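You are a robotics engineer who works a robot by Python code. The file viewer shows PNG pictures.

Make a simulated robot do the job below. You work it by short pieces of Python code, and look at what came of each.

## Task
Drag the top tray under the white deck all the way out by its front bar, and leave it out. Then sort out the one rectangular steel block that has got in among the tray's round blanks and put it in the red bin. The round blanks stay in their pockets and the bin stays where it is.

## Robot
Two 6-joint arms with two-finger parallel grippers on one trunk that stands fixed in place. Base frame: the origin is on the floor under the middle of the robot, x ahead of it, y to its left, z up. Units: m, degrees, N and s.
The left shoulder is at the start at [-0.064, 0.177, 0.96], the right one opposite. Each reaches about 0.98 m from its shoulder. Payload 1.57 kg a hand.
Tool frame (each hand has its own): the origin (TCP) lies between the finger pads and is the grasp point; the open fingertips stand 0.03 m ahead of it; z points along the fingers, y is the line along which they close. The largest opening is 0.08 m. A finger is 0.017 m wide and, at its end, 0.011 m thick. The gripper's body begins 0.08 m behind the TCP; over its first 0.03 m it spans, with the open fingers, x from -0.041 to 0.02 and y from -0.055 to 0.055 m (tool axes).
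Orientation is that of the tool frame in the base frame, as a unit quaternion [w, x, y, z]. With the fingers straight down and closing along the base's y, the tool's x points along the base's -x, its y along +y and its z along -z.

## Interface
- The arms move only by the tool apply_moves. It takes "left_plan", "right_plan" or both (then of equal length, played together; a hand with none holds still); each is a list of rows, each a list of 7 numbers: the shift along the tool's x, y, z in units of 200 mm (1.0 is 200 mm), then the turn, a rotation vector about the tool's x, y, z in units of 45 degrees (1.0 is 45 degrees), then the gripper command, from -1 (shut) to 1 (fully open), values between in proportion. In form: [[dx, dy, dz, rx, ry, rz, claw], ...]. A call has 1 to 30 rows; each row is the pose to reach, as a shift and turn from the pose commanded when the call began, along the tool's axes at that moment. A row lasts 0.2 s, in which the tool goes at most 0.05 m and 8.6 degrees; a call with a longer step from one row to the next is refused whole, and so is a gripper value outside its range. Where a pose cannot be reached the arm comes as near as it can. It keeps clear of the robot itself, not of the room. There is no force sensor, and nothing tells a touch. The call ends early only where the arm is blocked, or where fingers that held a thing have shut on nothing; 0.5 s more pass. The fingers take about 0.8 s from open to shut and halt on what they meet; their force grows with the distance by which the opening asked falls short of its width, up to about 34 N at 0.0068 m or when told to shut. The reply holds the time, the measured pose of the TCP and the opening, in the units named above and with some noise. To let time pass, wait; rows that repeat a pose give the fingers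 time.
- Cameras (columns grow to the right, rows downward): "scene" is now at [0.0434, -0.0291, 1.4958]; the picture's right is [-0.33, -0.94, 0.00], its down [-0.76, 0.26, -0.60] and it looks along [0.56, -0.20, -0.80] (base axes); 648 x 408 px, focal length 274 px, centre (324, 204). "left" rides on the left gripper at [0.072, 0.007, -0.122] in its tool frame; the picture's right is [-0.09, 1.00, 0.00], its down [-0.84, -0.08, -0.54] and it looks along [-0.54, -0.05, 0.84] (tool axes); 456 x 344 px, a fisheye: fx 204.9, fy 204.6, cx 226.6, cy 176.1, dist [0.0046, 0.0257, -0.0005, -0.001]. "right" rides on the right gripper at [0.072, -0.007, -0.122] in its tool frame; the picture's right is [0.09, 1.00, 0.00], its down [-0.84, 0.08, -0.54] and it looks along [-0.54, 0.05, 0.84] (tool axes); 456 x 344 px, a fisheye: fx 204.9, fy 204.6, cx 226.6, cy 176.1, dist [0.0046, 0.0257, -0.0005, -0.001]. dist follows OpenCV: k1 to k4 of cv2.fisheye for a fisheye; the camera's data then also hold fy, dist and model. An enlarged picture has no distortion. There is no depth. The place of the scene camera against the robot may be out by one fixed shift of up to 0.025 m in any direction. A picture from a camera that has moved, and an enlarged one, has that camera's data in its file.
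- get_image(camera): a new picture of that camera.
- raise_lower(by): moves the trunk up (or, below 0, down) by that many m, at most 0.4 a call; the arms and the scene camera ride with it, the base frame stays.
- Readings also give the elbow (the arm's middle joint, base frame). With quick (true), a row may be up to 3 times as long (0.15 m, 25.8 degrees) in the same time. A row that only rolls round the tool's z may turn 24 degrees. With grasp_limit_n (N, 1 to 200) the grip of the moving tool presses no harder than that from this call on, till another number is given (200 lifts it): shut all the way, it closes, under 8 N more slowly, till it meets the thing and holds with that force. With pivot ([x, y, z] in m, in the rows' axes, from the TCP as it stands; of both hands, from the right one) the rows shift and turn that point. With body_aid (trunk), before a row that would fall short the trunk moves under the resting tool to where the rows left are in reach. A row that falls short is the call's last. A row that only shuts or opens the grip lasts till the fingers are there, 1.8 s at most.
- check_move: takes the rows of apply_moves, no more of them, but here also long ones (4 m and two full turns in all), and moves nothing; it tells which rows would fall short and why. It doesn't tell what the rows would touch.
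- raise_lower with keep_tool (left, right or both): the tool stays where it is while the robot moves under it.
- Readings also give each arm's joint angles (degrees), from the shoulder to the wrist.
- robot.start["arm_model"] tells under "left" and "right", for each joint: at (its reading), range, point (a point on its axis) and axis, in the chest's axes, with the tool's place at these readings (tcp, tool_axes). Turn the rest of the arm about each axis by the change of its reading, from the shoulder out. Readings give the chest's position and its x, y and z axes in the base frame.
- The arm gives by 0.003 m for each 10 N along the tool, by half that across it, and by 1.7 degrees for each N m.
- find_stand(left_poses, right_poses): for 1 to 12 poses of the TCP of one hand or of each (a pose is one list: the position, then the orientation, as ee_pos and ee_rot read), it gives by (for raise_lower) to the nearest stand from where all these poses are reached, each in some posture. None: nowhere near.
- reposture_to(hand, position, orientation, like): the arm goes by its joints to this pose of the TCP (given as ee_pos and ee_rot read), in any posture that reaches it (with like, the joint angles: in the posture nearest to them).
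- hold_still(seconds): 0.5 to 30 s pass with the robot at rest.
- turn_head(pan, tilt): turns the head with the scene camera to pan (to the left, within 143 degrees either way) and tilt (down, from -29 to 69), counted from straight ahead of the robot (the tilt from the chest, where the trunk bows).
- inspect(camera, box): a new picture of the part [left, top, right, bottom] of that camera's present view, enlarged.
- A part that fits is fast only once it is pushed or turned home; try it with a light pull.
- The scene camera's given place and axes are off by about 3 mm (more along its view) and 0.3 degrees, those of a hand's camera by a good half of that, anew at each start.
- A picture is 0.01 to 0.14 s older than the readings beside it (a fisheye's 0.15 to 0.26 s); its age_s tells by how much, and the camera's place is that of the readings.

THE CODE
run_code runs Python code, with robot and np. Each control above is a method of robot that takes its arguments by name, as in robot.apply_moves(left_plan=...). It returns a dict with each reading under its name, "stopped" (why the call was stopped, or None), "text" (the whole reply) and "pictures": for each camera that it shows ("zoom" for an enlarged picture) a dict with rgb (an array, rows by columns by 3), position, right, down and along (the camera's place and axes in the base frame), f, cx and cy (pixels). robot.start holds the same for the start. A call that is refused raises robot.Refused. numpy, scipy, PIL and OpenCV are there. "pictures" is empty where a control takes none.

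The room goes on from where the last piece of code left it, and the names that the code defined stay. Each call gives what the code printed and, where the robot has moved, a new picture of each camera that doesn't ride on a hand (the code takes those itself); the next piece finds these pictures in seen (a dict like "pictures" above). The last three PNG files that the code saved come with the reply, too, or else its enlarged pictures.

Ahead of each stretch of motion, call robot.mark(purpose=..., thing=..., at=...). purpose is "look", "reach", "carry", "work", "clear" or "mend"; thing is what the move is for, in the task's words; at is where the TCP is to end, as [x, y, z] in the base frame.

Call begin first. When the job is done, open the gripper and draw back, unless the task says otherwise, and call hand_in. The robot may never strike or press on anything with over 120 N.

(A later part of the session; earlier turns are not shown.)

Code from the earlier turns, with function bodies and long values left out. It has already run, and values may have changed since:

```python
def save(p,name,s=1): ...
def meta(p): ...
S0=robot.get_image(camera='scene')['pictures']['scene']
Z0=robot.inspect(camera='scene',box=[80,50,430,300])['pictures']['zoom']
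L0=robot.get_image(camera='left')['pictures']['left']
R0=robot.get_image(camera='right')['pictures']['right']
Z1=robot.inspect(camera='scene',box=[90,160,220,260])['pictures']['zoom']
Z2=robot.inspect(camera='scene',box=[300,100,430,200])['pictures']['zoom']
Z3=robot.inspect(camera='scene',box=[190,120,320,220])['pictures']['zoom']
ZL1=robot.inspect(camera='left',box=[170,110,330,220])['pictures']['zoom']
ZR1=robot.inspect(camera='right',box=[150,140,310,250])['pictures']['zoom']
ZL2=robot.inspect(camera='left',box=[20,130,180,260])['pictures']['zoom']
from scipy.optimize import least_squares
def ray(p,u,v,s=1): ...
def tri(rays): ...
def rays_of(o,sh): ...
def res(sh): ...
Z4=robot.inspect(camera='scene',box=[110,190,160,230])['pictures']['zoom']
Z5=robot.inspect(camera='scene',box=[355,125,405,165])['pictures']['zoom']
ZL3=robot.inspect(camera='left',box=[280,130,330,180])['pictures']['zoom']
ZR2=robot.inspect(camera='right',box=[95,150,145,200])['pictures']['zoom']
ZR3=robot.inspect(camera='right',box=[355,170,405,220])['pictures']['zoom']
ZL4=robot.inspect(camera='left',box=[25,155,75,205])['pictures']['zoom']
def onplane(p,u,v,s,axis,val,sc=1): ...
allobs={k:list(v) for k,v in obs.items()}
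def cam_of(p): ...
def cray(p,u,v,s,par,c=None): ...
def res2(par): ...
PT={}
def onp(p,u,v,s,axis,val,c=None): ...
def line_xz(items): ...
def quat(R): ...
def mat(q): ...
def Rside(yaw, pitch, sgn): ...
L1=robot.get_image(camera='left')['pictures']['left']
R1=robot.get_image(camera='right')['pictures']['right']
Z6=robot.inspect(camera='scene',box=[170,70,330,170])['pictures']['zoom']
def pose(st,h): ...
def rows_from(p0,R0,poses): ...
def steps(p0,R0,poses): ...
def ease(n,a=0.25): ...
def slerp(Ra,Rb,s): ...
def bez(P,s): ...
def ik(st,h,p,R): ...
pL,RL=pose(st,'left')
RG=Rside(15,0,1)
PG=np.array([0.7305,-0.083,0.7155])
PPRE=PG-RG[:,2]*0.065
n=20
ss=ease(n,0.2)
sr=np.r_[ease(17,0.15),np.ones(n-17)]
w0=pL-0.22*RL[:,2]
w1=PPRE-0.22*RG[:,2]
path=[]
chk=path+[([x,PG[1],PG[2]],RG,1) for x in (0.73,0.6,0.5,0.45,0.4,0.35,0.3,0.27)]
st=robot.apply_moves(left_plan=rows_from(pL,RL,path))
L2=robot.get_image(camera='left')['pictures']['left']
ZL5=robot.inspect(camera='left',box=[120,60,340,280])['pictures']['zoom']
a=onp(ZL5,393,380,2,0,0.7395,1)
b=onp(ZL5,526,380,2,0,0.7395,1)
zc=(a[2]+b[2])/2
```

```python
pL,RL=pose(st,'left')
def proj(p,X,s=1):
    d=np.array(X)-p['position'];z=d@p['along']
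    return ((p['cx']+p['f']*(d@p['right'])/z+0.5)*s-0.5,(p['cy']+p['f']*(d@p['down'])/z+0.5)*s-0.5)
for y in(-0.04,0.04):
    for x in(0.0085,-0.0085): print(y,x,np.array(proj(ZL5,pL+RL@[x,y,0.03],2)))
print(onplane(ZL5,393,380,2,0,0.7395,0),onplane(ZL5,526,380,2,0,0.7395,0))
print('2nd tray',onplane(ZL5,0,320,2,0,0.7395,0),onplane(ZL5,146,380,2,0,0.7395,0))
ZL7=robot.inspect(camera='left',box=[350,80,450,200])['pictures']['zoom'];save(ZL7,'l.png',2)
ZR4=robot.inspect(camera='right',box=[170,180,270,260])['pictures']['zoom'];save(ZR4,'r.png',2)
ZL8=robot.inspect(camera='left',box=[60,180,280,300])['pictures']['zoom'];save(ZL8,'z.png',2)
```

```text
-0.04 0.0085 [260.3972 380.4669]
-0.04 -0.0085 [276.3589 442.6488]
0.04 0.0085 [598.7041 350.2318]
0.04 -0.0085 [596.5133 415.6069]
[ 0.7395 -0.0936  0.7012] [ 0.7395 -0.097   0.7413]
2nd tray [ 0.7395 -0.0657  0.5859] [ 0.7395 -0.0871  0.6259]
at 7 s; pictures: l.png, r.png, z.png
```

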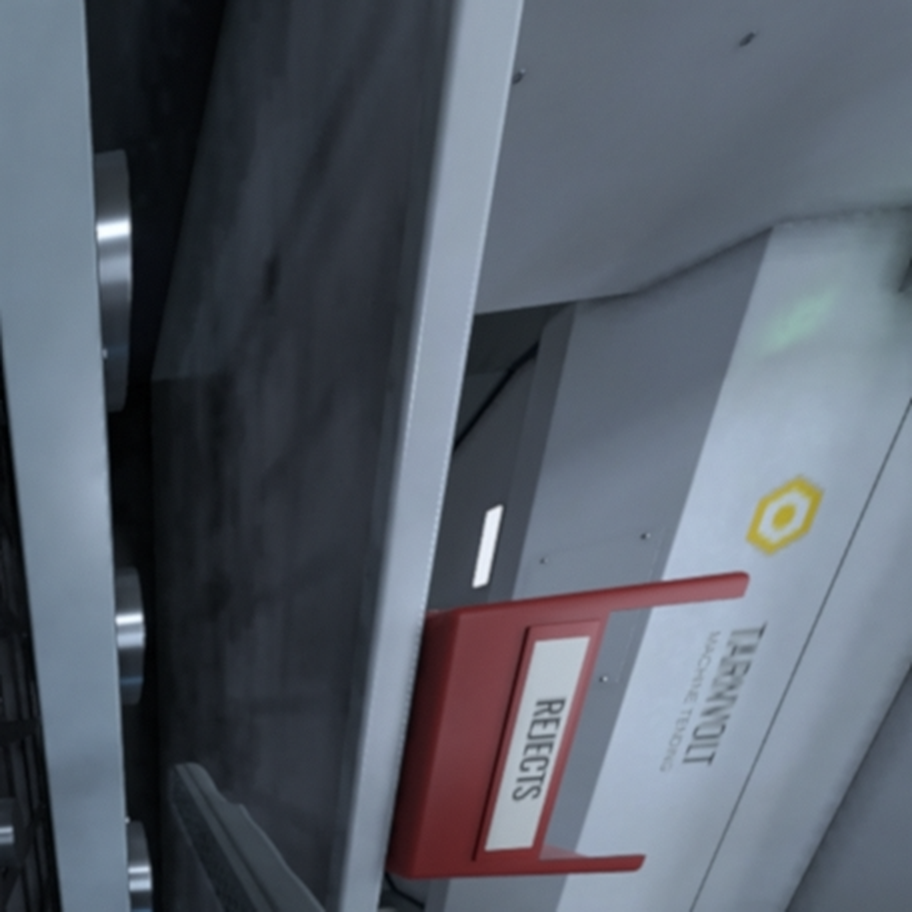

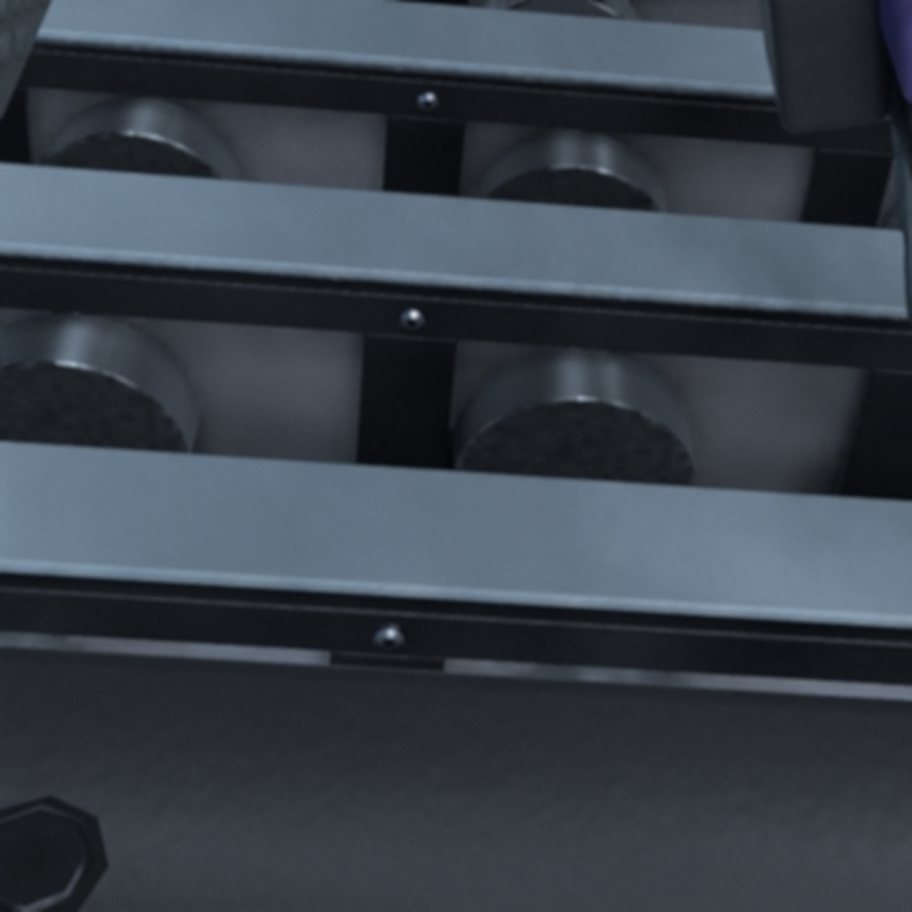

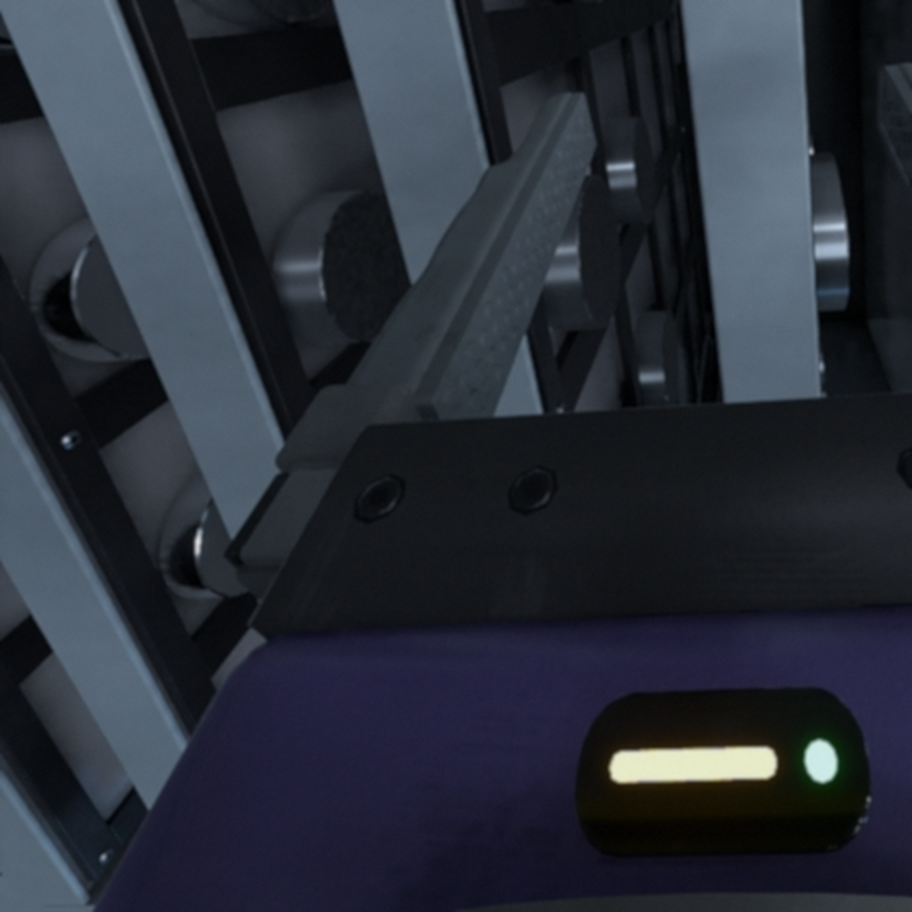

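```python
for p in (S0,Z0,Z1,Z2,Z3,Z4,Z5,Z6): p['c']=0
for p in (L0,L1,L2,ZL1,ZL2,ZL3,ZL4,ZL5,ZL7,ZL8): p['c']=1
for p in (R0,R1,ZR1,ZR2,ZR3,ZR4): p['c']=2
def cam_of(p): return p['c']
allobs['s3']+=[(ZR4,389,637,2,0),(ZL5,543,701,2,0),(Z6,1154,467,2,1)]
allobs['s2']+=[(Z6,316,654,2,1)]
allobs['t2s3']+=[(ZR4,413,319,2,0)]
allobs['t3s3']+=[(ZR4,428,101,2,0)]
allobs['t4s3']=[(ZR1,590,234,3,0),(ZL8,70,440,2,0),(ZL2,1126,304,3,0)]
allobs['lTL']+=[(ZL7,591,636,2,0)];allobs['lTR']+=[(ZL7,533,847,2,0)]
allobs['lBR']+=[(ZL7,485,851,2,0),(Z6,892,7,2,1)];allobs['lBL']+=[(ZL7,535,642,2,0),(Z6,543,66,2,1)]
pR0,RR0=pose(robot.start,'right');pL0,RL0=pose(robot.start,'left')
known=[(ZL5,273,390,2,pL+RL@[.0085,-.04,.03]),(ZL5,289,453,2,pL+RL@[-.0085,-.04,.03]),(ZL5,613,361,2,pL+RL@[.0085,.04,.03]),(ZL5,609,428,2,pL+RL@[-.0085,.04,.03]),
(ZL1,869,491,3,pL0+RL0@[.0085,.04,.03]),(ZL1,81,561,3,pL0+RL0@[.0085,-.04,.03]),
(ZR1,261,221,3,pR0+RR0@[.0085,-.04,.03]),(ZR1,1047,290,3,pR0+RR0@[.0085,.04,.03]),(ZR1,1012,428,3,pR0+RR0@[-.0085,.04,.03]),
(Z5,205,404,2,pR0+RR0@[.0085,-.04,.03]),(Z5,148,318,2,pR0+RR0@[-.0085,-.04,.03]),(Z1,248,59,2,pL0+RL0@[.0085,-.04,.03]+[0,0,0])][:-1]
for p,u,v,s,X in known: print(p['c'],(u,v),np.array(proj(p,X,s)))
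def res3(par):
    r=[];P={}
    for k,o in allobs.items():
        rs=[cray(p,u,v,s,par) for p,u,v,s,_ in o];X,e=tri(rs);P[k]=X
        for a,d in rs: r+=list(np.cross(X-a,d)/0.0008)
    for p,u,v,s,X in known:
        a,d=cray(p,u,v,s,par);r+=list(np.cross(X-a,d)/0.0008)
    zs=np.array([P[k][2] for k in('s1','s2','s3','s4')]);r+=list((zs-zs.mean())/0.001)
    sig=np.array([.015]*3+[np.radians(.3)]*3+([.002]*3+[np.radians(.25)]*3)*2)
    return np.r_[r,par/sig]
PAR=least_squares(res3,np.zeros(18)).x;print(PAR.reshape(3,6))
for k,o in allobs.items():
    X,e=tri([cray(p,u,v,s,PAR) for p,u,v,s,_ in o]);PT[k]=X;print(k,X,np.array(e))
print('bar bottom',line_xz([(ZL5,393,380,2),(ZR4,450,469,2)]),'top',line_xz([(ZL5,526,380,2),(ZR4,450,591,2)]))
```

```text
1 (273, 390) [260.3972 380.4669]
1 (289, 453) [276.3589 442.6488]
1 (613, 361) [598.7041 350.2318]
1 (609, 428) [596.5133 415.6069]
1 (869, 491) [860.2927 471.7393]
1 (81, 561) [ 81.845  540.1947]
2 (261, 221) [269.7127 204.7379]
2 (1047, 290) [1054.0147  271.265 ]
2 (1012, 428) [1018.4044  415.2058]
0 (205, 404) [253.8997 499.3856]
0 (148, 318) [193.869  403.9845]
[[-0.0079 -0.0049 -0.0135  0.0083 -0.0018  0.0042]
 [-0.003  -0.0032 -0.0019 -0.0073  0.0036  0.0018]
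 [ 0.0002 -0.0018 -0.0008 -0.0067  0.0053 -0.0027]]
s1 [0.753  0.4066 0.7402] [0.0001 0.0001 0.    ]
s2 [0.7521 0.0819 0.7412] [0.0003 0.0007 0.0005 0.0009]
s3 [ 0.7544 -0.2298  0.7394] [0.0009 0.0014 0.0013 0.0015 0.0017 0.0079 0.0016]
s4 [ 0.7539 -0.5417  0.7396] [0.0003 0.0001 0.0003]
t2s1 [0.7521 0.4056 0.6269] [0.0002 0.0002]
t2s2 [0.7521 0.0824 0.6276] [0.0002 0.0002]
t2s3 [ 0.7542 -0.2309  0.6243] [0.0006 0.0002 0.0004 0.0008]
t3s3 [ 0.755  -0.2307  0.5084] [0.0008 0.0003 0.0002 0.0008]
t3s2 [0.7538 0.082  0.5106] [0.0001 0.0001]
t4s2 [0.7546 0.0826 0.3949] [0.0002 0.0002]
lTL [ 0.742  -0.0474  0.9617] [0.0006 0.0003 0.0005]
lTR [ 0.7418 -0.1522  0.9618] [0.0007 0.0012 0.0015]
lBR [ 0.7418 -0.1523  0.9372] [0.0009 0.0003 0.0003 0.0017 0.0008]
lBL [ 0.7422 -0.0471  0.9373] [0.0009 0.0004 0.0006 0.0011 0.0004]
barTL [0.7379 0.4274 0.7376] [0.0005 0.0002 0.0003]
barBL [0.7371 0.4281 0.7007] [0.0005 0.0002 0.0003]
barTR [ 0.7388 -0.5544  0.7368] [0.0001 0.0001 0.    ]
barBR [ 0.7419 -0.5583  0.6948] [0.0001 0.0001]
sideTL [0.738  0.4309 0.7478] [0.0003 0.0001 0.0003]
sideTR [ 0.7387 -0.5577  0.7475] [0.0002 0.0003 0.0002]
gridFL [0.7451 0.4218 0.739 ] [0.0003 0.0003]
gridFR [ 0.7507 -0.552   0.7331] [0.0002 0.0002]
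pocketL_top [0.764  0.3825 0.7365] [0.0001 0.0001]
pocketR_top [ 0.7626 -0.5288  0.738 ] [0.0003 0.0003 0.0003]
t4s3 [ 0.7547 -0.2317  0.3928] [0.0013 0.0018 0.001 ]
bar bottom [0.7357 0.6995] top [0.735  0.7389]
at 7 s; pictures: none, as the robot has not moved
```

```python
allobs['s3']=[o for o in allobs['s3'] if o[0] is not ZL5]
PAR=least_squares(res3,np.zeros(18)).x;print(PAR.reshape(3,6))
print('bar bottom',line_xz([(ZL5,393,380,2),(ZR4,450,469,2)]),'top',line_xz([(ZL5,526,380,2),(ZR4,450,591,2)]))
PG=np.array([0.735,-0.0815,0.7195])
path=[(PPRE+(PG-PPRE)*s,RG,1.0-0.4*s) for s in ease(5,0.3)]+[(PG,RG,-1.0)]
st=robot.apply_moves(left_plan=rows_from(PPRE,RG,path));print(st['text'])
ZL6=robot.inspect(camera='left',box=[150,90,310,250])['pictures']['zoom'];save(ZL6,'l.png',2)
Z7=robot.inspect(camera='scene',box=[220,100,320,180])['pictures']['zoom'];save(Z7,'z.png',2)
```

```text
[[-0.0066 -0.0036 -0.0132  0.0064  0.0014  0.0042]
 [-0.0022 -0.0034  0.0004 -0.005   0.0003  0.0014]
 [ 0.0001 -0.0019 -0.0005 -0.0043  0.0036 -0.0021]]
bar bottom [0.7333 0.7001] top [0.7334 0.7387]
clock: 9.6
left_ee_pos: [0.7351, -0.0834, 0.7184]
left_ee_rot: [0.43, 0.429, 0.562, 0.561]
left_width: 0.0401
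left_joint angles: [-28.7, 50.4, 0.0, 111.4, -108.7, 45.9, 17.0]
left_elbow: [0.214, 0.0509, 0.9153]
right_ee_pos: [0.4782, -0.2263, 0.8915]
right_ee_rot: [0.0, -0.001, 1.0, 0.0]
right_width: 0.0798
right_joint angles: [6.6, 9.6, 0.0, 64.6, 1.6, 76.3, -6.7]
right_elbow: [0.0734, -0.1848, 1.073]
left joints allow a turn about the tool's z of: [190.0, -150.0]
trunk travel left (down, up): [-0.045, 0.283]
chest position: [-0.0922, -0.0007, 0.7637]
chest axes: [[0.9711, 0.0, -0.2385], [0.0, 1.0, 0.0], [0.2385, 0.0, 0.9711]]
head pan, tilt: [-19.2, 53.4]
at 10 s; pictures: scene, l.png, z.png
```

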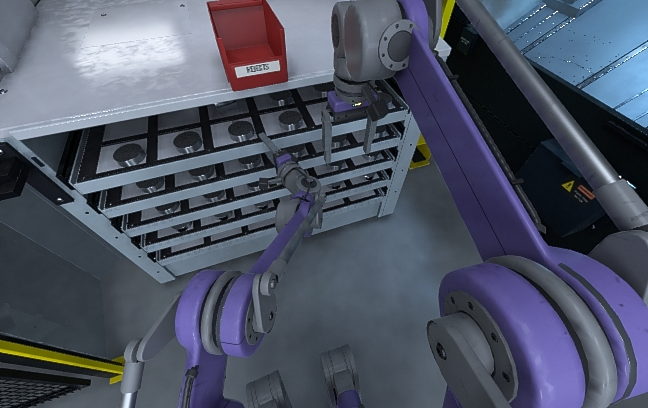

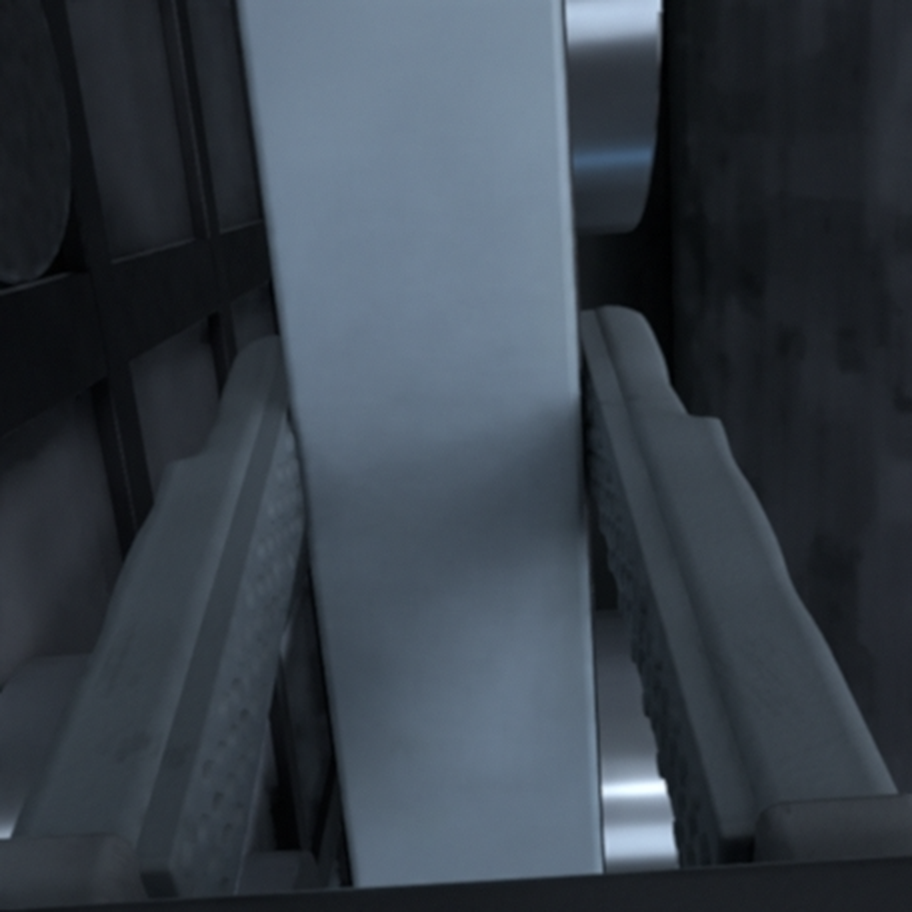

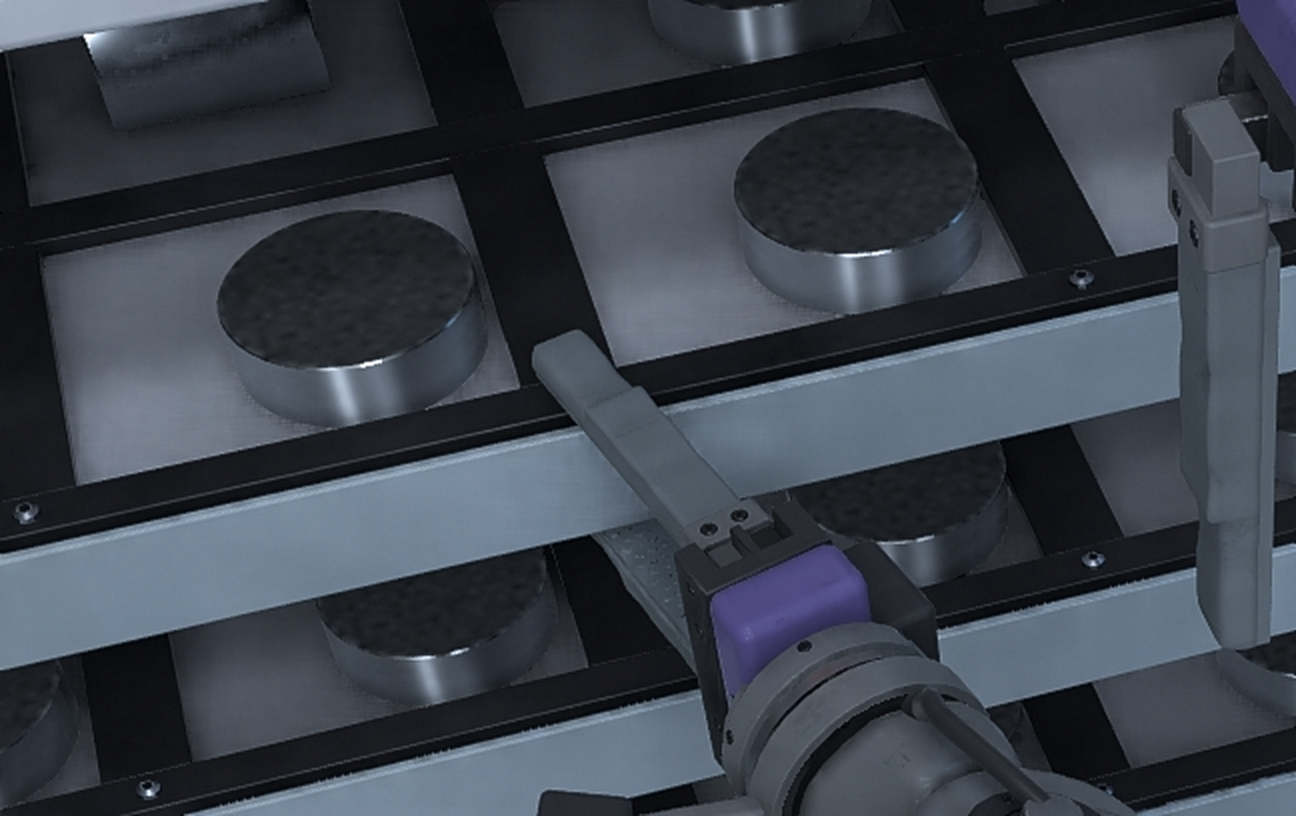

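```python
P1=PG+[-0.24,0,0]
robot.mark(purpose='work',thing="top tray's front bar",at=[float(x) for x in P1])
path=[(PG+(P1-PG)*s,RG,-1.0) for s in ease(16,0.25)]
st=robot.apply_moves(left_plan=rows_from(PG,RG,path));print(st['text'])
Z8=robot.inspect(camera='scene',box=[30,100,200,290])['pictures']['zoom'];save(Z8,'z.png',2)
R2=robot.get_image(camera='right')['pictures']['right'];save(R2,'r.png',2)
ZL6=robot.inspect(camera='left',box=[150,90,310,250])['pictures']['zoom'];save(ZL6,'l.png',2)
```

```text
clock: 13.1
left_ee_pos: [0.4974, -0.082, 0.7193]
left_ee_rot: [0.432, 0.428, 0.56, 0.563]
left_width: 0.0399
left_joint angles: [-42.4, 30.5, 0.0, 142.2, -106.0, 59.0, 12.2]
left_elbow: [0.1308, 0.0593, 1.0124]
right_ee_pos: [0.4777, -0.2285, 0.8917]
right_ee_rot: [0.0, -0.001, 1.0, 0.0]
right_width: 0.0798
right_joint angles: [6.6, 9.6, 0.0, 64.6, 1.6, 76.3, -6.7]
right_elbow: [0.0734, -0.1848, 1.073]
left joints allow a turn about the tool's z of: [180.0, -160.0]
trunk travel left (down, up): [-0.045, 0.283]
chest position: [-0.0918, -0.0008, 0.7637]
chest axes: [[0.971, 0.0, -0.2391], [0.0, 1.0, 0.0001], [0.2391, -0.0001, 0.971]]
head pan, tilt: [-19.2, 53.4]
at 13 s; pictures: scene, z.png, r.png, l.png
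```

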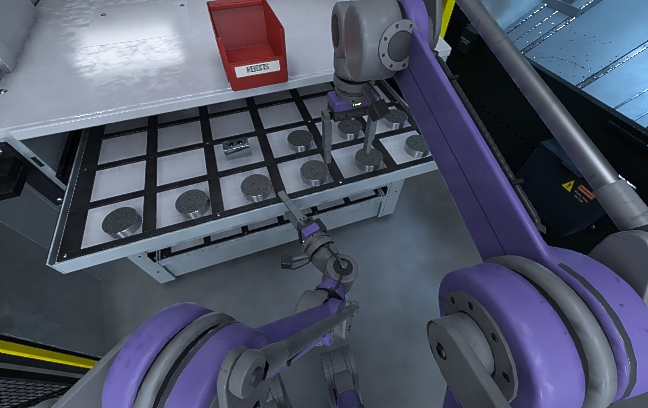

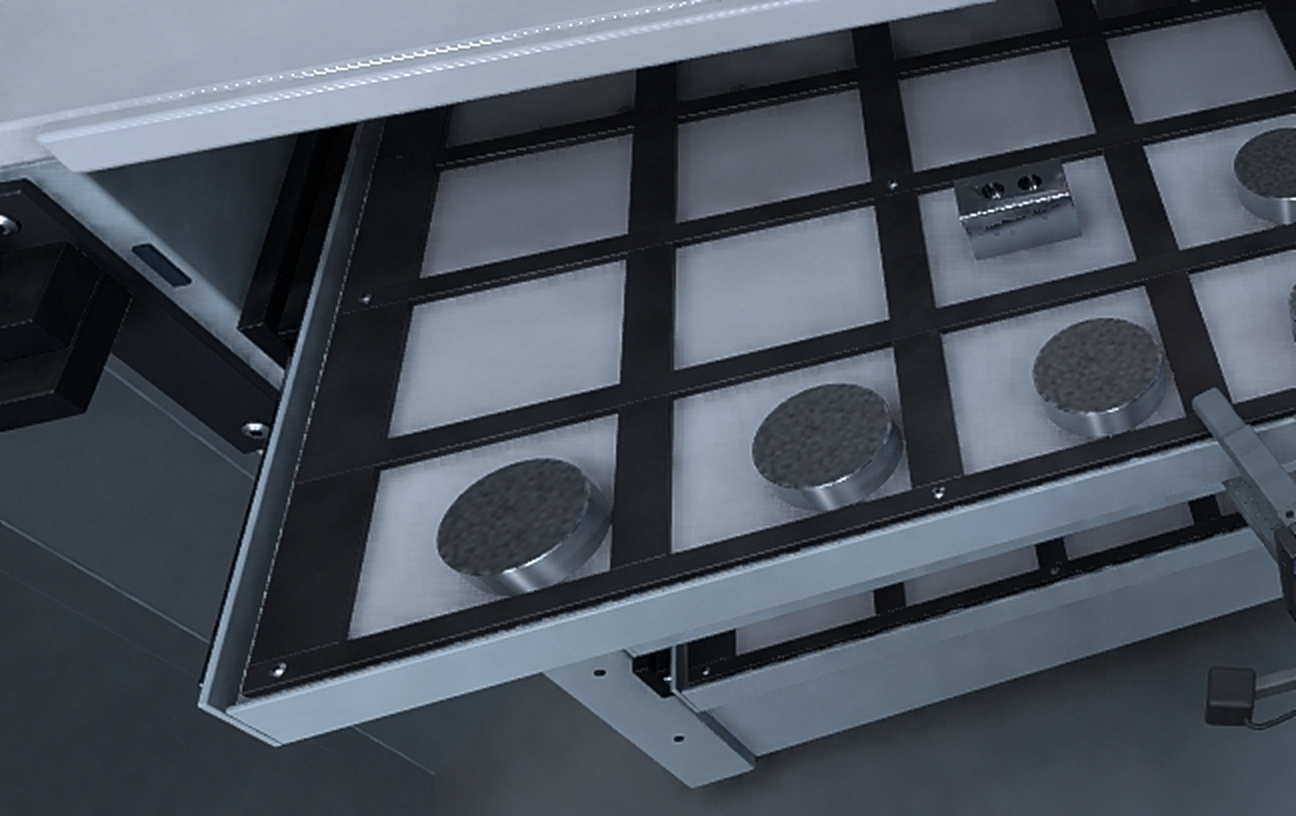

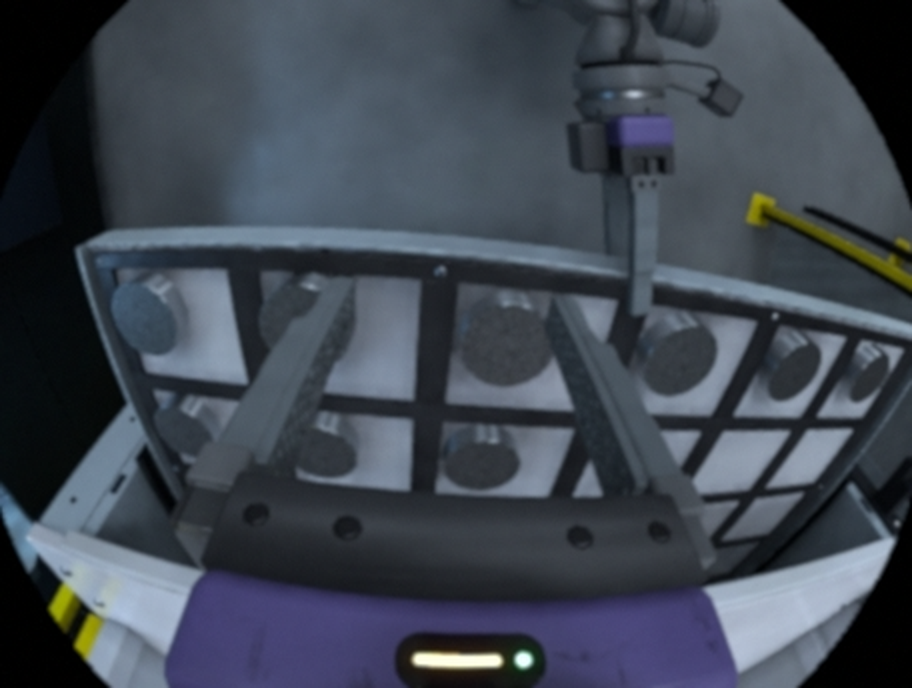

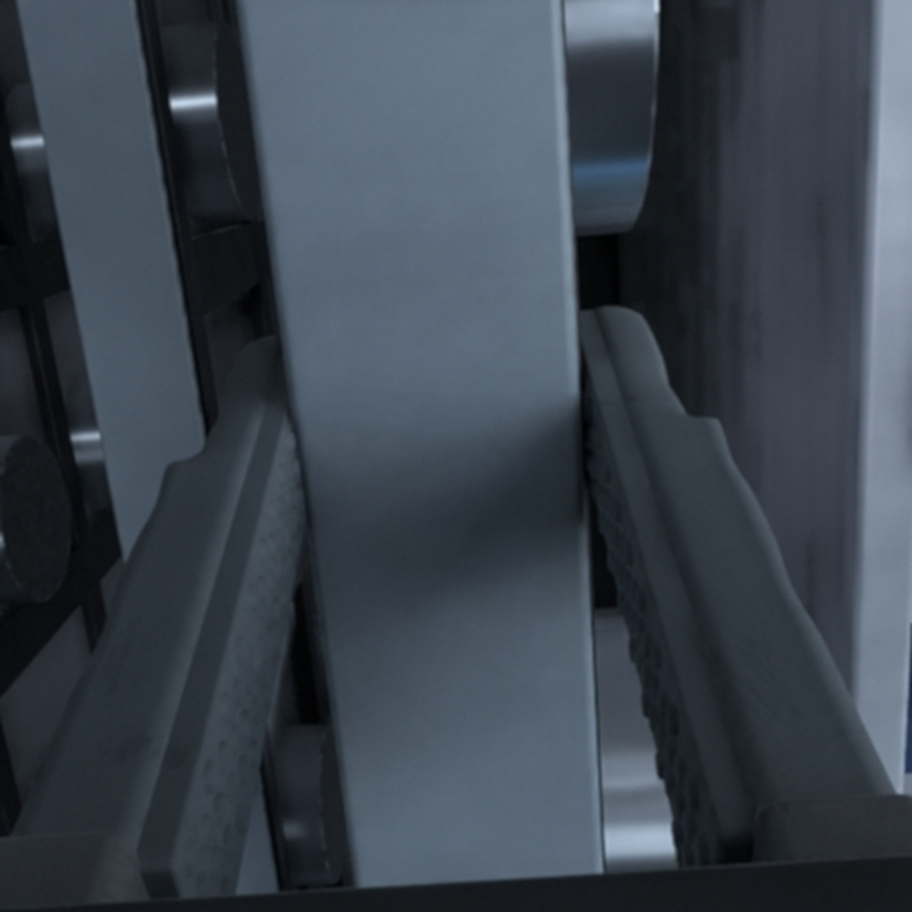

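```python
robot.mark(purpose='work',thing="top tray's front bar",at=[0.38,float(PG[1]),float(PG[2])])
Pc=P1.copy()
def barw():
    z=robot.inspect(camera='left',box=[150,90,310,250])['pictures']['zoom']
    g=z['rgb'][125:140].astype(float).mean((0,2));return z,int(np.argmin(np.diff(g)[240:320])+240)
print(barw()[1])
for i in range(10):
    Pn=Pc+[-0.02,0,0]
    st=robot.apply_moves(left_plan=rows_from(Pc,RG,[((Pc+Pn)/2,RG,-1.0),(Pn,RG,-1.0)]));Pc=Pn
    lag=st['left_ee_pos'][0]-Pc[0]
    print(st['clock'],Pc[0].round(3),st['left_ee_pos'],round(lag,4),st['left_width'],st['stopped'])
    if lag>0.0062 or st['stopped'] or st['left_width']<0.036: break
print(st['text'])
ZL6,e=barw();print(e);save(ZL6,'l.png',2)
```

```text
287
13.9 0.475 [0.4758, -0.0825, 0.7198] 0.0008 0.0399 None
14.7 0.455 [0.4555, -0.0818, 0.7182] 0.0005 0.0399 None
15.5 0.435 [0.435, -0.083, 0.7197] 0.0 0.0401 None
16.4 0.415 [0.4155, -0.0821, 0.7196] 0.0005 0.0401 None
17.2 0.395 [0.3952, -0.0824, 0.7193] 0.0002 0.0401 None
18.0 0.375 [0.3753, -0.0826, 0.7195] 0.0003 0.0398 None
18.8 0.355 [0.3548, -0.0814, 0.7189] -0.0002 0.0398 None
19.6 0.335 [0.3356, -0.0824, 0.7187] 0.0006 0.0398 None
20.4 0.315 [0.3146, -0.0834, 0.7195] -0.0004 0.0401 None
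21.2 0.295 [0.293, -0.0822, 0.7193] -0.002 0.0401 None
clock: 21.2
left_ee_pos: [0.293, -0.0822, 0.7193]
left_ee_rot: [0.43, 0.428, 0.561, 0.563]
left_width: 0.0401
left_joint angles: [-64.6, 28.4, 0.0, 164.0, -103.8, 80.7, 6.1]
left_elbow: [0.0795, 0.0273, 1.035]
right_ee_pos: [0.4772, -0.2269, 0.8923]
right_ee_rot: [0.0, -0.001, 1.0, 0.0]
right_width: 0.0798
right_joint angles: [6.6, 9.6, 0.0, 64.6, 1.6, 76.3, -6.7]
right_elbow: [0.0734, -0.1848, 1.073]
left joints allow a turn about the tool's z of: [170.0, -160.0]
trunk travel left (down, up): [-0.045, 0.283]
chest position: [-0.0923, -0.0007, 0.7637]
chest axes: [[0.9712, 0.0, -0.2384], [0.0, 1.0, 0.0], [0.2384, 0.0, 0.9712]]
head pan, tilt: [-19.2, 53.4]
287
at 21 s; pictures: scene, l.png
```

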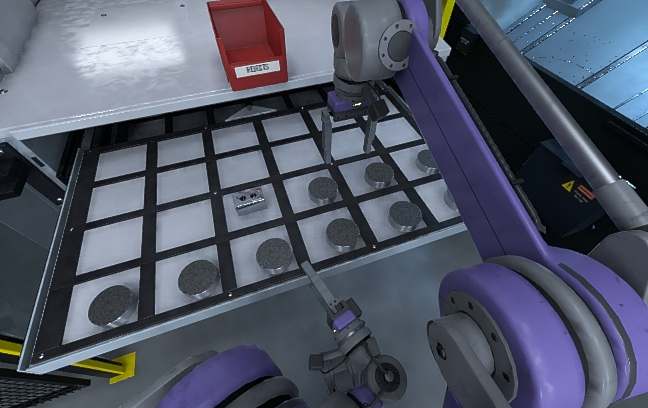

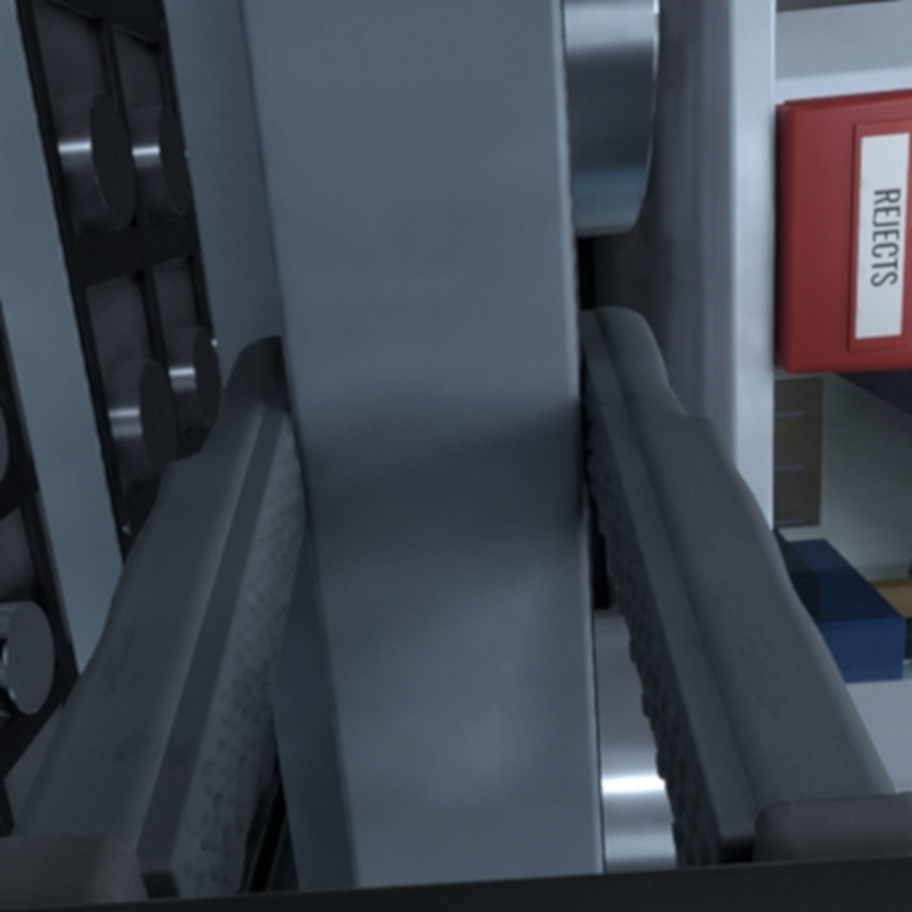

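```python
print(robot.check_move(left_plan=rows_from(Pc,RG,[([x,PG[1],PG[2]],RG,-1) for x in (0.285,0.275,0.265,0.255,0.245,0.235,0.22)]))['text'])
for x in (0.28,0.26,0.24,0.22):
    print(x,[ik(st,'left',[x,PG[1],PG[2]],Rside(y,0,1))[:3] for y in (15,25,35)])
Z9=robot.inspect(camera='scene',box=[30,105,150,205])['pictures']['zoom'];save(Z9,'z1.png',2)
Z10=robot.inspect(camera='scene',box=[190,70,420,170])['pictures']['zoom'];save(Z10,'z2.png',2)
R3=robot.get_image(camera='right')['pictures']['right'];save(R3,'r.png',2)
```

```text
left hand would fall short: row 5, 6, 7 (row 5: joint 3 at its end (1 is at the shoulder); short by 0.011 m and 0.0 degrees; no clear posture reaches the last pose from here; it does with the tool turned by [-6.0, 20.0, -21.0] degrees about the base axes; with body_aid the robot looks for a place from which the rows are in reach)
0.28 [array([-66.6,  28.4, 165.5]), array([-67. ,  30.3, 160.2]), array([-66.5,  32.4, 154.9])]
0.26 [array([-69.7,  29.2, 167.6]), array([-69.8,  30.8, 162. ]), array([-68.9,  32.7, 156.6])]
0.24 [array([-72.9,  30. , 169.6]), array([-72.6,  31.4, 163.8]), array([-71.5,  33.1, 158.3])]
0.22 [array([-76.2,  31. , 171.5]), array([-75.6,  32.1, 165.5]), array([-74.2,  33.6, 159.9])]
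at 21 s; pictures: scene, z1.png, z2.png, r.png
```

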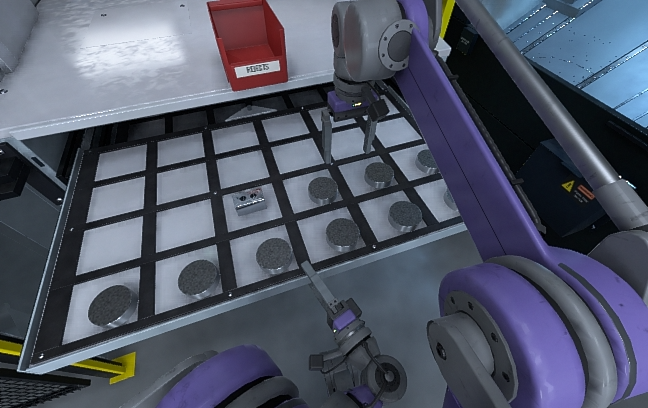

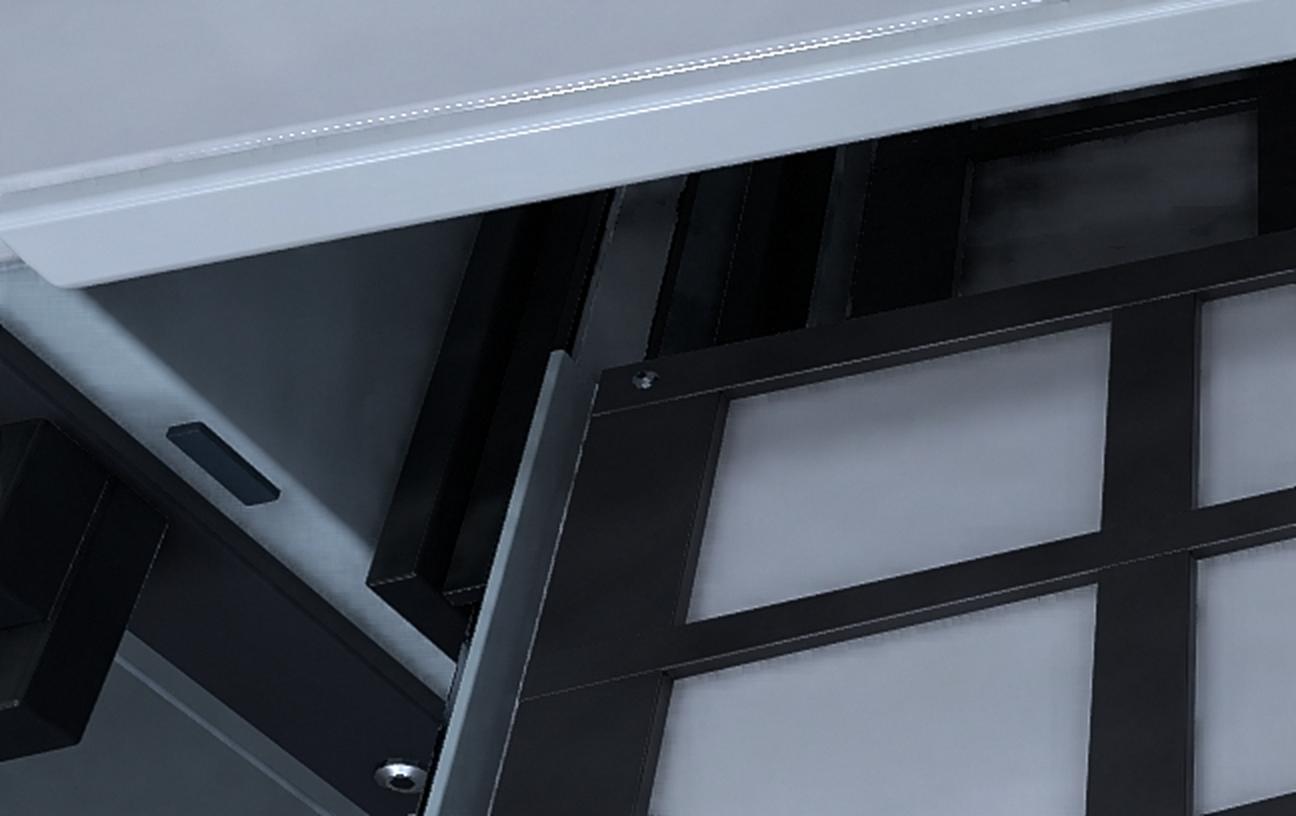

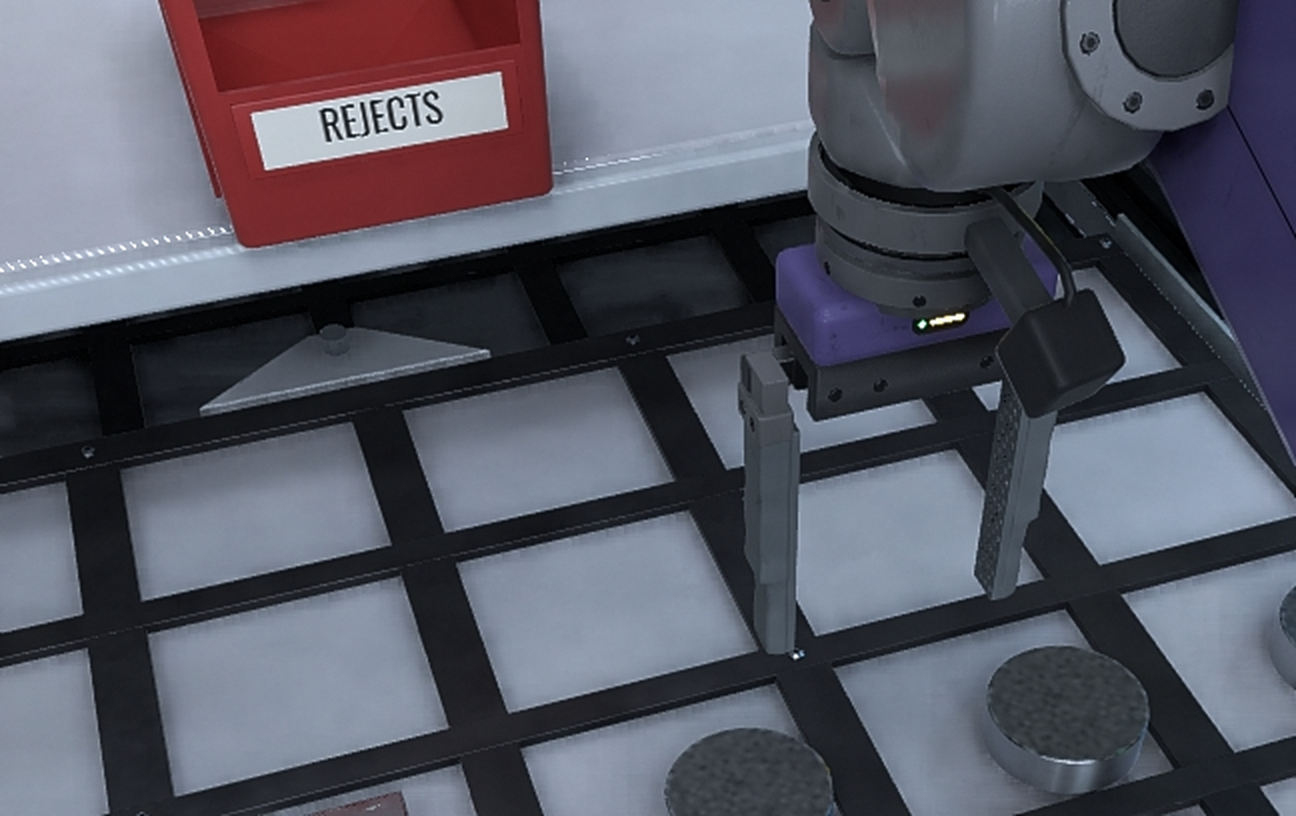

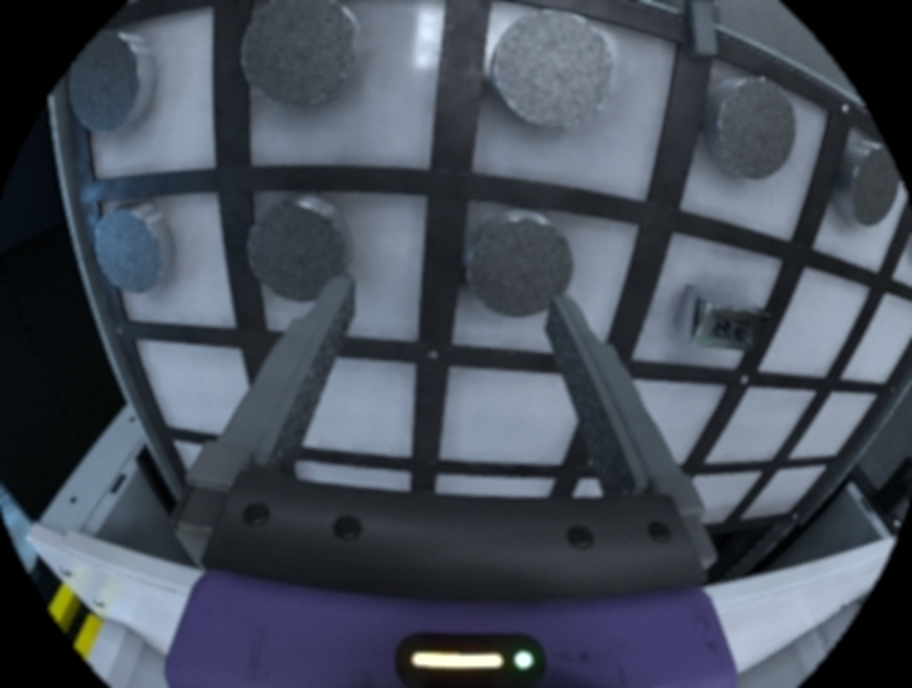

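```python
robot.mark(purpose='work',thing="top tray's front bar",at=[0.26,float(PG[1]),float(PG[2])])
for d in (0.02,0.015):
    Pn=Pc+[-d,0,0]
    st=robot.apply_moves(left_plan=rows_from(Pc,RG,[((Pc+Pn)/2,RG,-1.0),(Pn,RG,-1.0)]));Pc=Pn
    lag=st['left_ee_pos'][0]-Pc[0]
    print(st['clock'],Pc[0].round(3),st['left_ee_pos'],round(lag,4),st['left_width'],st['stopped'])
    if lag>0.005 or st['stopped'] or st['left_width']<0.036: break
print(st['text'])
ZL6,e=barw();print(e);save(ZL6,'l.png',2)
```

```text
22.0 0.275 [0.2742, -0.0822, 0.7186] -0.0008 0.0401 None
22.8 0.26 [0.2605, -0.0816, 0.7178] 0.0005 0.0401 None
clock: 22.8
left_ee_pos: [0.2605, -0.0816, 0.7178]
left_ee_rot: [0.43, 0.428, 0.561, 0.563]
left_width: 0.0401
left_joint angles: [-69.7, 29.6, 0.0, 167.5, -103.7, 85.5, 4.9]
left_elbow: [0.064, 0.0169, 1.0319]
right_ee_pos: [0.4776, -0.2269, 0.8921]
right_ee_rot: [0.0, -0.001, 1.0, 0.0]
right_width: 0.0798
right_joint angles: [6.6, 9.6, 0.0, 64.6, 1.6, 76.3, -6.7]
right_elbow: [0.0734, -0.1848, 1.073]
left joints allow a turn about the tool's z of: [170.0, -160.0]
trunk travel left (down, up): [-0.045, 0.283]
chest position: [-0.092, -0.0008, 0.7637]
chest axes: [[0.9711, 0.0, -0.2388], [0.0, 1.0, 0.0001], [0.2388, -0.0001, 0.9711]]
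head pan, tilt: [-19.2, 53.4]
287
at 23 s; pictures: scene, l.png
```

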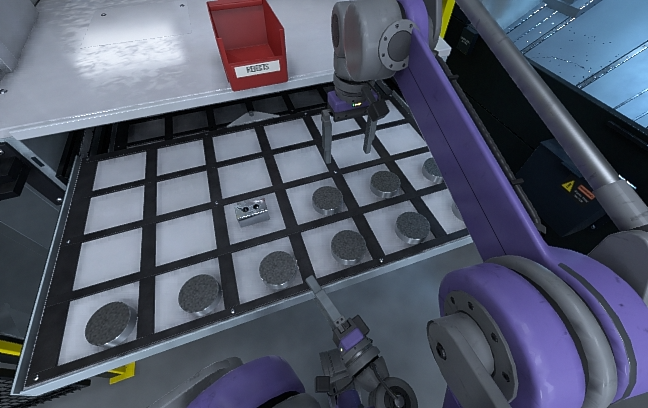

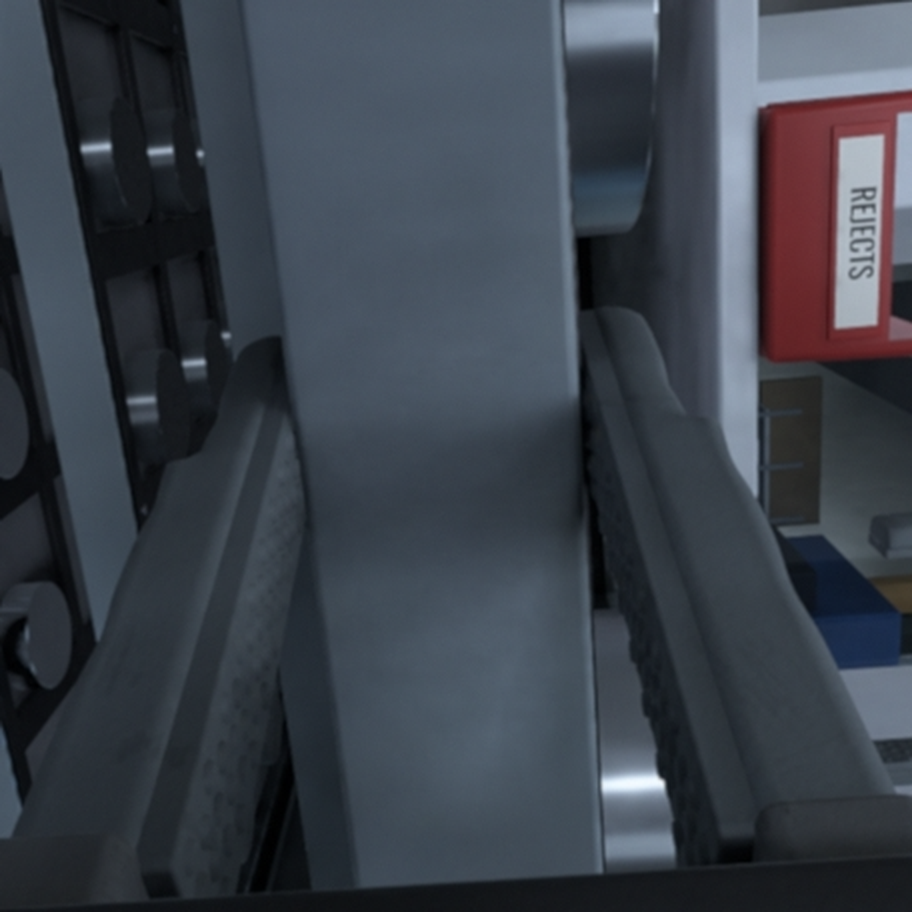

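```python
PIV=np.array([0,0,0.008])
def gp(xo,yaw):
    R=Rside(yaw,0,1);c=np.array([xo,PG[1],PG[2]])+RG@PIV
    return c-R@PIV,R
seq=[(0.24,23),(0.22,30),(0.20,36),(0.18,41),(0.16,45),(0.14,48)]
print(robot.check_move(left_plan=rows_from(Pc,RG,[gp(x,y)+(-1,) for x,y in seq]))['text'])
for x,y in seq:
    p,R=gp(x,y);print(p,p-0.22*R[:,2],ik(st,'left',p,R))
```

```text
left hand would fall short: row 1, 2, 3, 4, 5, 6 (row 1: the arm would meet the other arm; short by 0.012 m and 5.0 degrees; no clear posture reaches the last pose from here; with body_aid the robot looks for a place from which the rows are in reach)
[ 0.2404 -0.0826  0.7195] [ 0.0379 -0.1685  0.7195] [ -72.8   31.1  164.8 -102.8   96.2    4.1]
[ 0.2208 -0.0834  0.7195] [ 0.0303 -0.1934  0.7195] [ -74.9   32.9  162.4 -102.4  105.3    3.7]
[ 0.2013 -0.0841  0.7195] [ 0.0233 -0.2134  0.7195] [ -76.6   34.4  160.4 -102.1  113.     3.4]
[ 0.1817 -0.0847  0.7195] [ 0.0157 -0.229   0.7195] [ -78.1   35.7  159.1 -101.9  119.4    3.2]
[ 0.1621 -0.0851  0.7195] [ 0.0065 -0.2406  0.7195] [ -79.6   36.8  158.2 -101.9  124.9    3. ]
[ 0.1424 -0.0854  0.7195] [-0.0048 -0.2489  0.7195] [ -81.3   37.8  157.9 -101.9  129.5    2.7]
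at 23 s; pictures: scene
```

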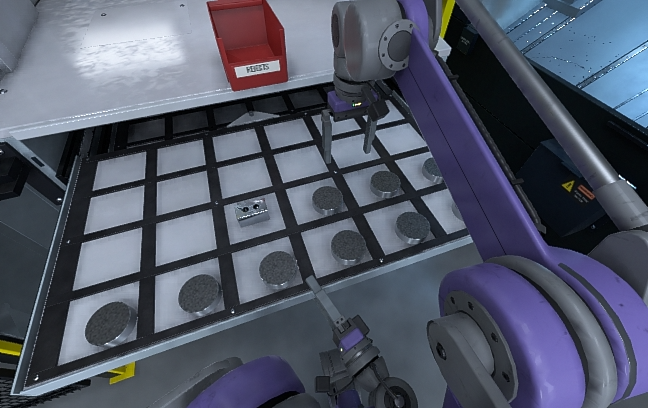

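```python
from scipy.interpolate import PchipInterpolator
xb=Pc[0]
th=[0,15,30,45,60,75,90]
fx=PchipInterpolator(th,[0,-0.002,-0.006,-0.007,-0.003,0.005,0.014])
fz=PchipInterpolator(th,[0.7195,0.727,0.738,0.751,0.765,0.776,0.782])
fy=PchipInterpolator(th,[PG[1],-0.084,-0.089,-0.095,-0.101,-0.106,-0.108])
fw=PchipInterpolator(th,[0.07,0.076,0.076,0.076,0.07,0.062,0.056])
path=[(Pc,RG,0.07/0.04-1)]
for s in ease(14,0.2):
    t=90*s;path.append((np.array([xb+fx(t),fy(t),fz(t)]),Rside(15*(1-s),t,1),float(fw(t))/0.04-1))
def clear(p,R,g):
    w=(g+1)*0.04;m=1
    for sg in(-1,1):
        for x in(-.0085,.0085):
            for dy in(0,0.011):
                for z in np.linspace(-0.06,0.03,46):
                    q=p+R@[x,sg*(w/2+dy),z]
                    for lo,hi in(([xb,0.6995],[xb+0.005,0.7395]),([xb,0.725],[xb+0.5,0.7395])):
                        d=np.maximum(np.maximum(np.array(lo)-q[[0,2]],q[[0,2]]-hi),0);m=min(m,np.linalg.norm(d))
                    for yc in(-0.02,-0.176):
                        m=min(m,np.hypot(max(np.hypot(q[0]-xb-0.066,q[1]-yc)-0.038,0),max(q[2]-0.76,0)))
    return round(m,4)
print(steps(Pc,RG,path))
for p,R,g in path: print(p,clear(p,R,g),ik(st,'left',p,R))
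RD=Rside(0,90,1)
chk=path+[([x,-0.108,0.764],RD,-1) for x in(0.274,0.25,0.22,0.2,0.18,0.16)]
print(robot.check_move(left_plan=rows_from(Pc,RG,chk))['text'])
```

```text
(np.float64(0.008473516700294819), np.float64(8.146376444087512))
[ 0.26   -0.0815  0.7195] 0.015 [ -69.7   29.1  167.6 -103.4   85.3    4.8]
[ 0.2599 -0.0816  0.7201] 0.0149 [ -70.    27.7  166.4 -102.    85.2    4.2]
[ 0.2594 -0.0822  0.722 ] 0.0143 [-70.6  23.2 162.5 -97.9  84.8   2.7]
[ 0.2584 -0.0835  0.7257] 0.0127 [-71.2  15.6 155.1 -90.9  84.1   0.3]
[ 0.2564 -0.0857  0.7309] 0.0099 [-71.5   7.5 145.9 -83.   83.1  -2.3]
[ 0.2541 -0.0886  0.7371] 0.0079 [-71.2   0.4 136.5 -75.   82.   -4.9]
[ 0.2533 -0.0917  0.7438] 0.0067 [-69.9  -5.  127.6 -66.8  80.3  -7.9]
[ 0.253 -0.095  0.751] 0.0121 [-67.9  -8.8 119.5 -58.4  78.6 -11.4]
[ 0.2545 -0.0983  0.7587] 0.0164 [-65.1 -10.8 112.4 -49.8  76.9 -15.9]
[ 0.2574 -0.1014  0.7659] 0.0164 [-61.6 -11.3 106.5 -40.9  75.6 -21.1]
[ 0.2615 -0.1044  0.7723] 0.0159 [-57.6 -10.5 101.7 -32.   75.3 -27.1]
[ 0.2662 -0.1064  0.7771] 0.0148 [-53.4  -8.7  98.  -23.2  76.2 -33.3]
[ 0.2704 -0.1075  0.7802] 0.0136 [-49.6  -6.4  95.6 -15.7  78.2 -38.6]
[ 0.2731 -0.1079  0.7816] 0.0128 [-47.3  -4.8  94.6 -11.5  79.9 -41.6]
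[ 0.274 -0.108  0.782] 0.0125 [-46.6  -4.2  94.2 -10.1  80.5 -42.6]
every row is in reach
at 23 s; pictures: scene
```

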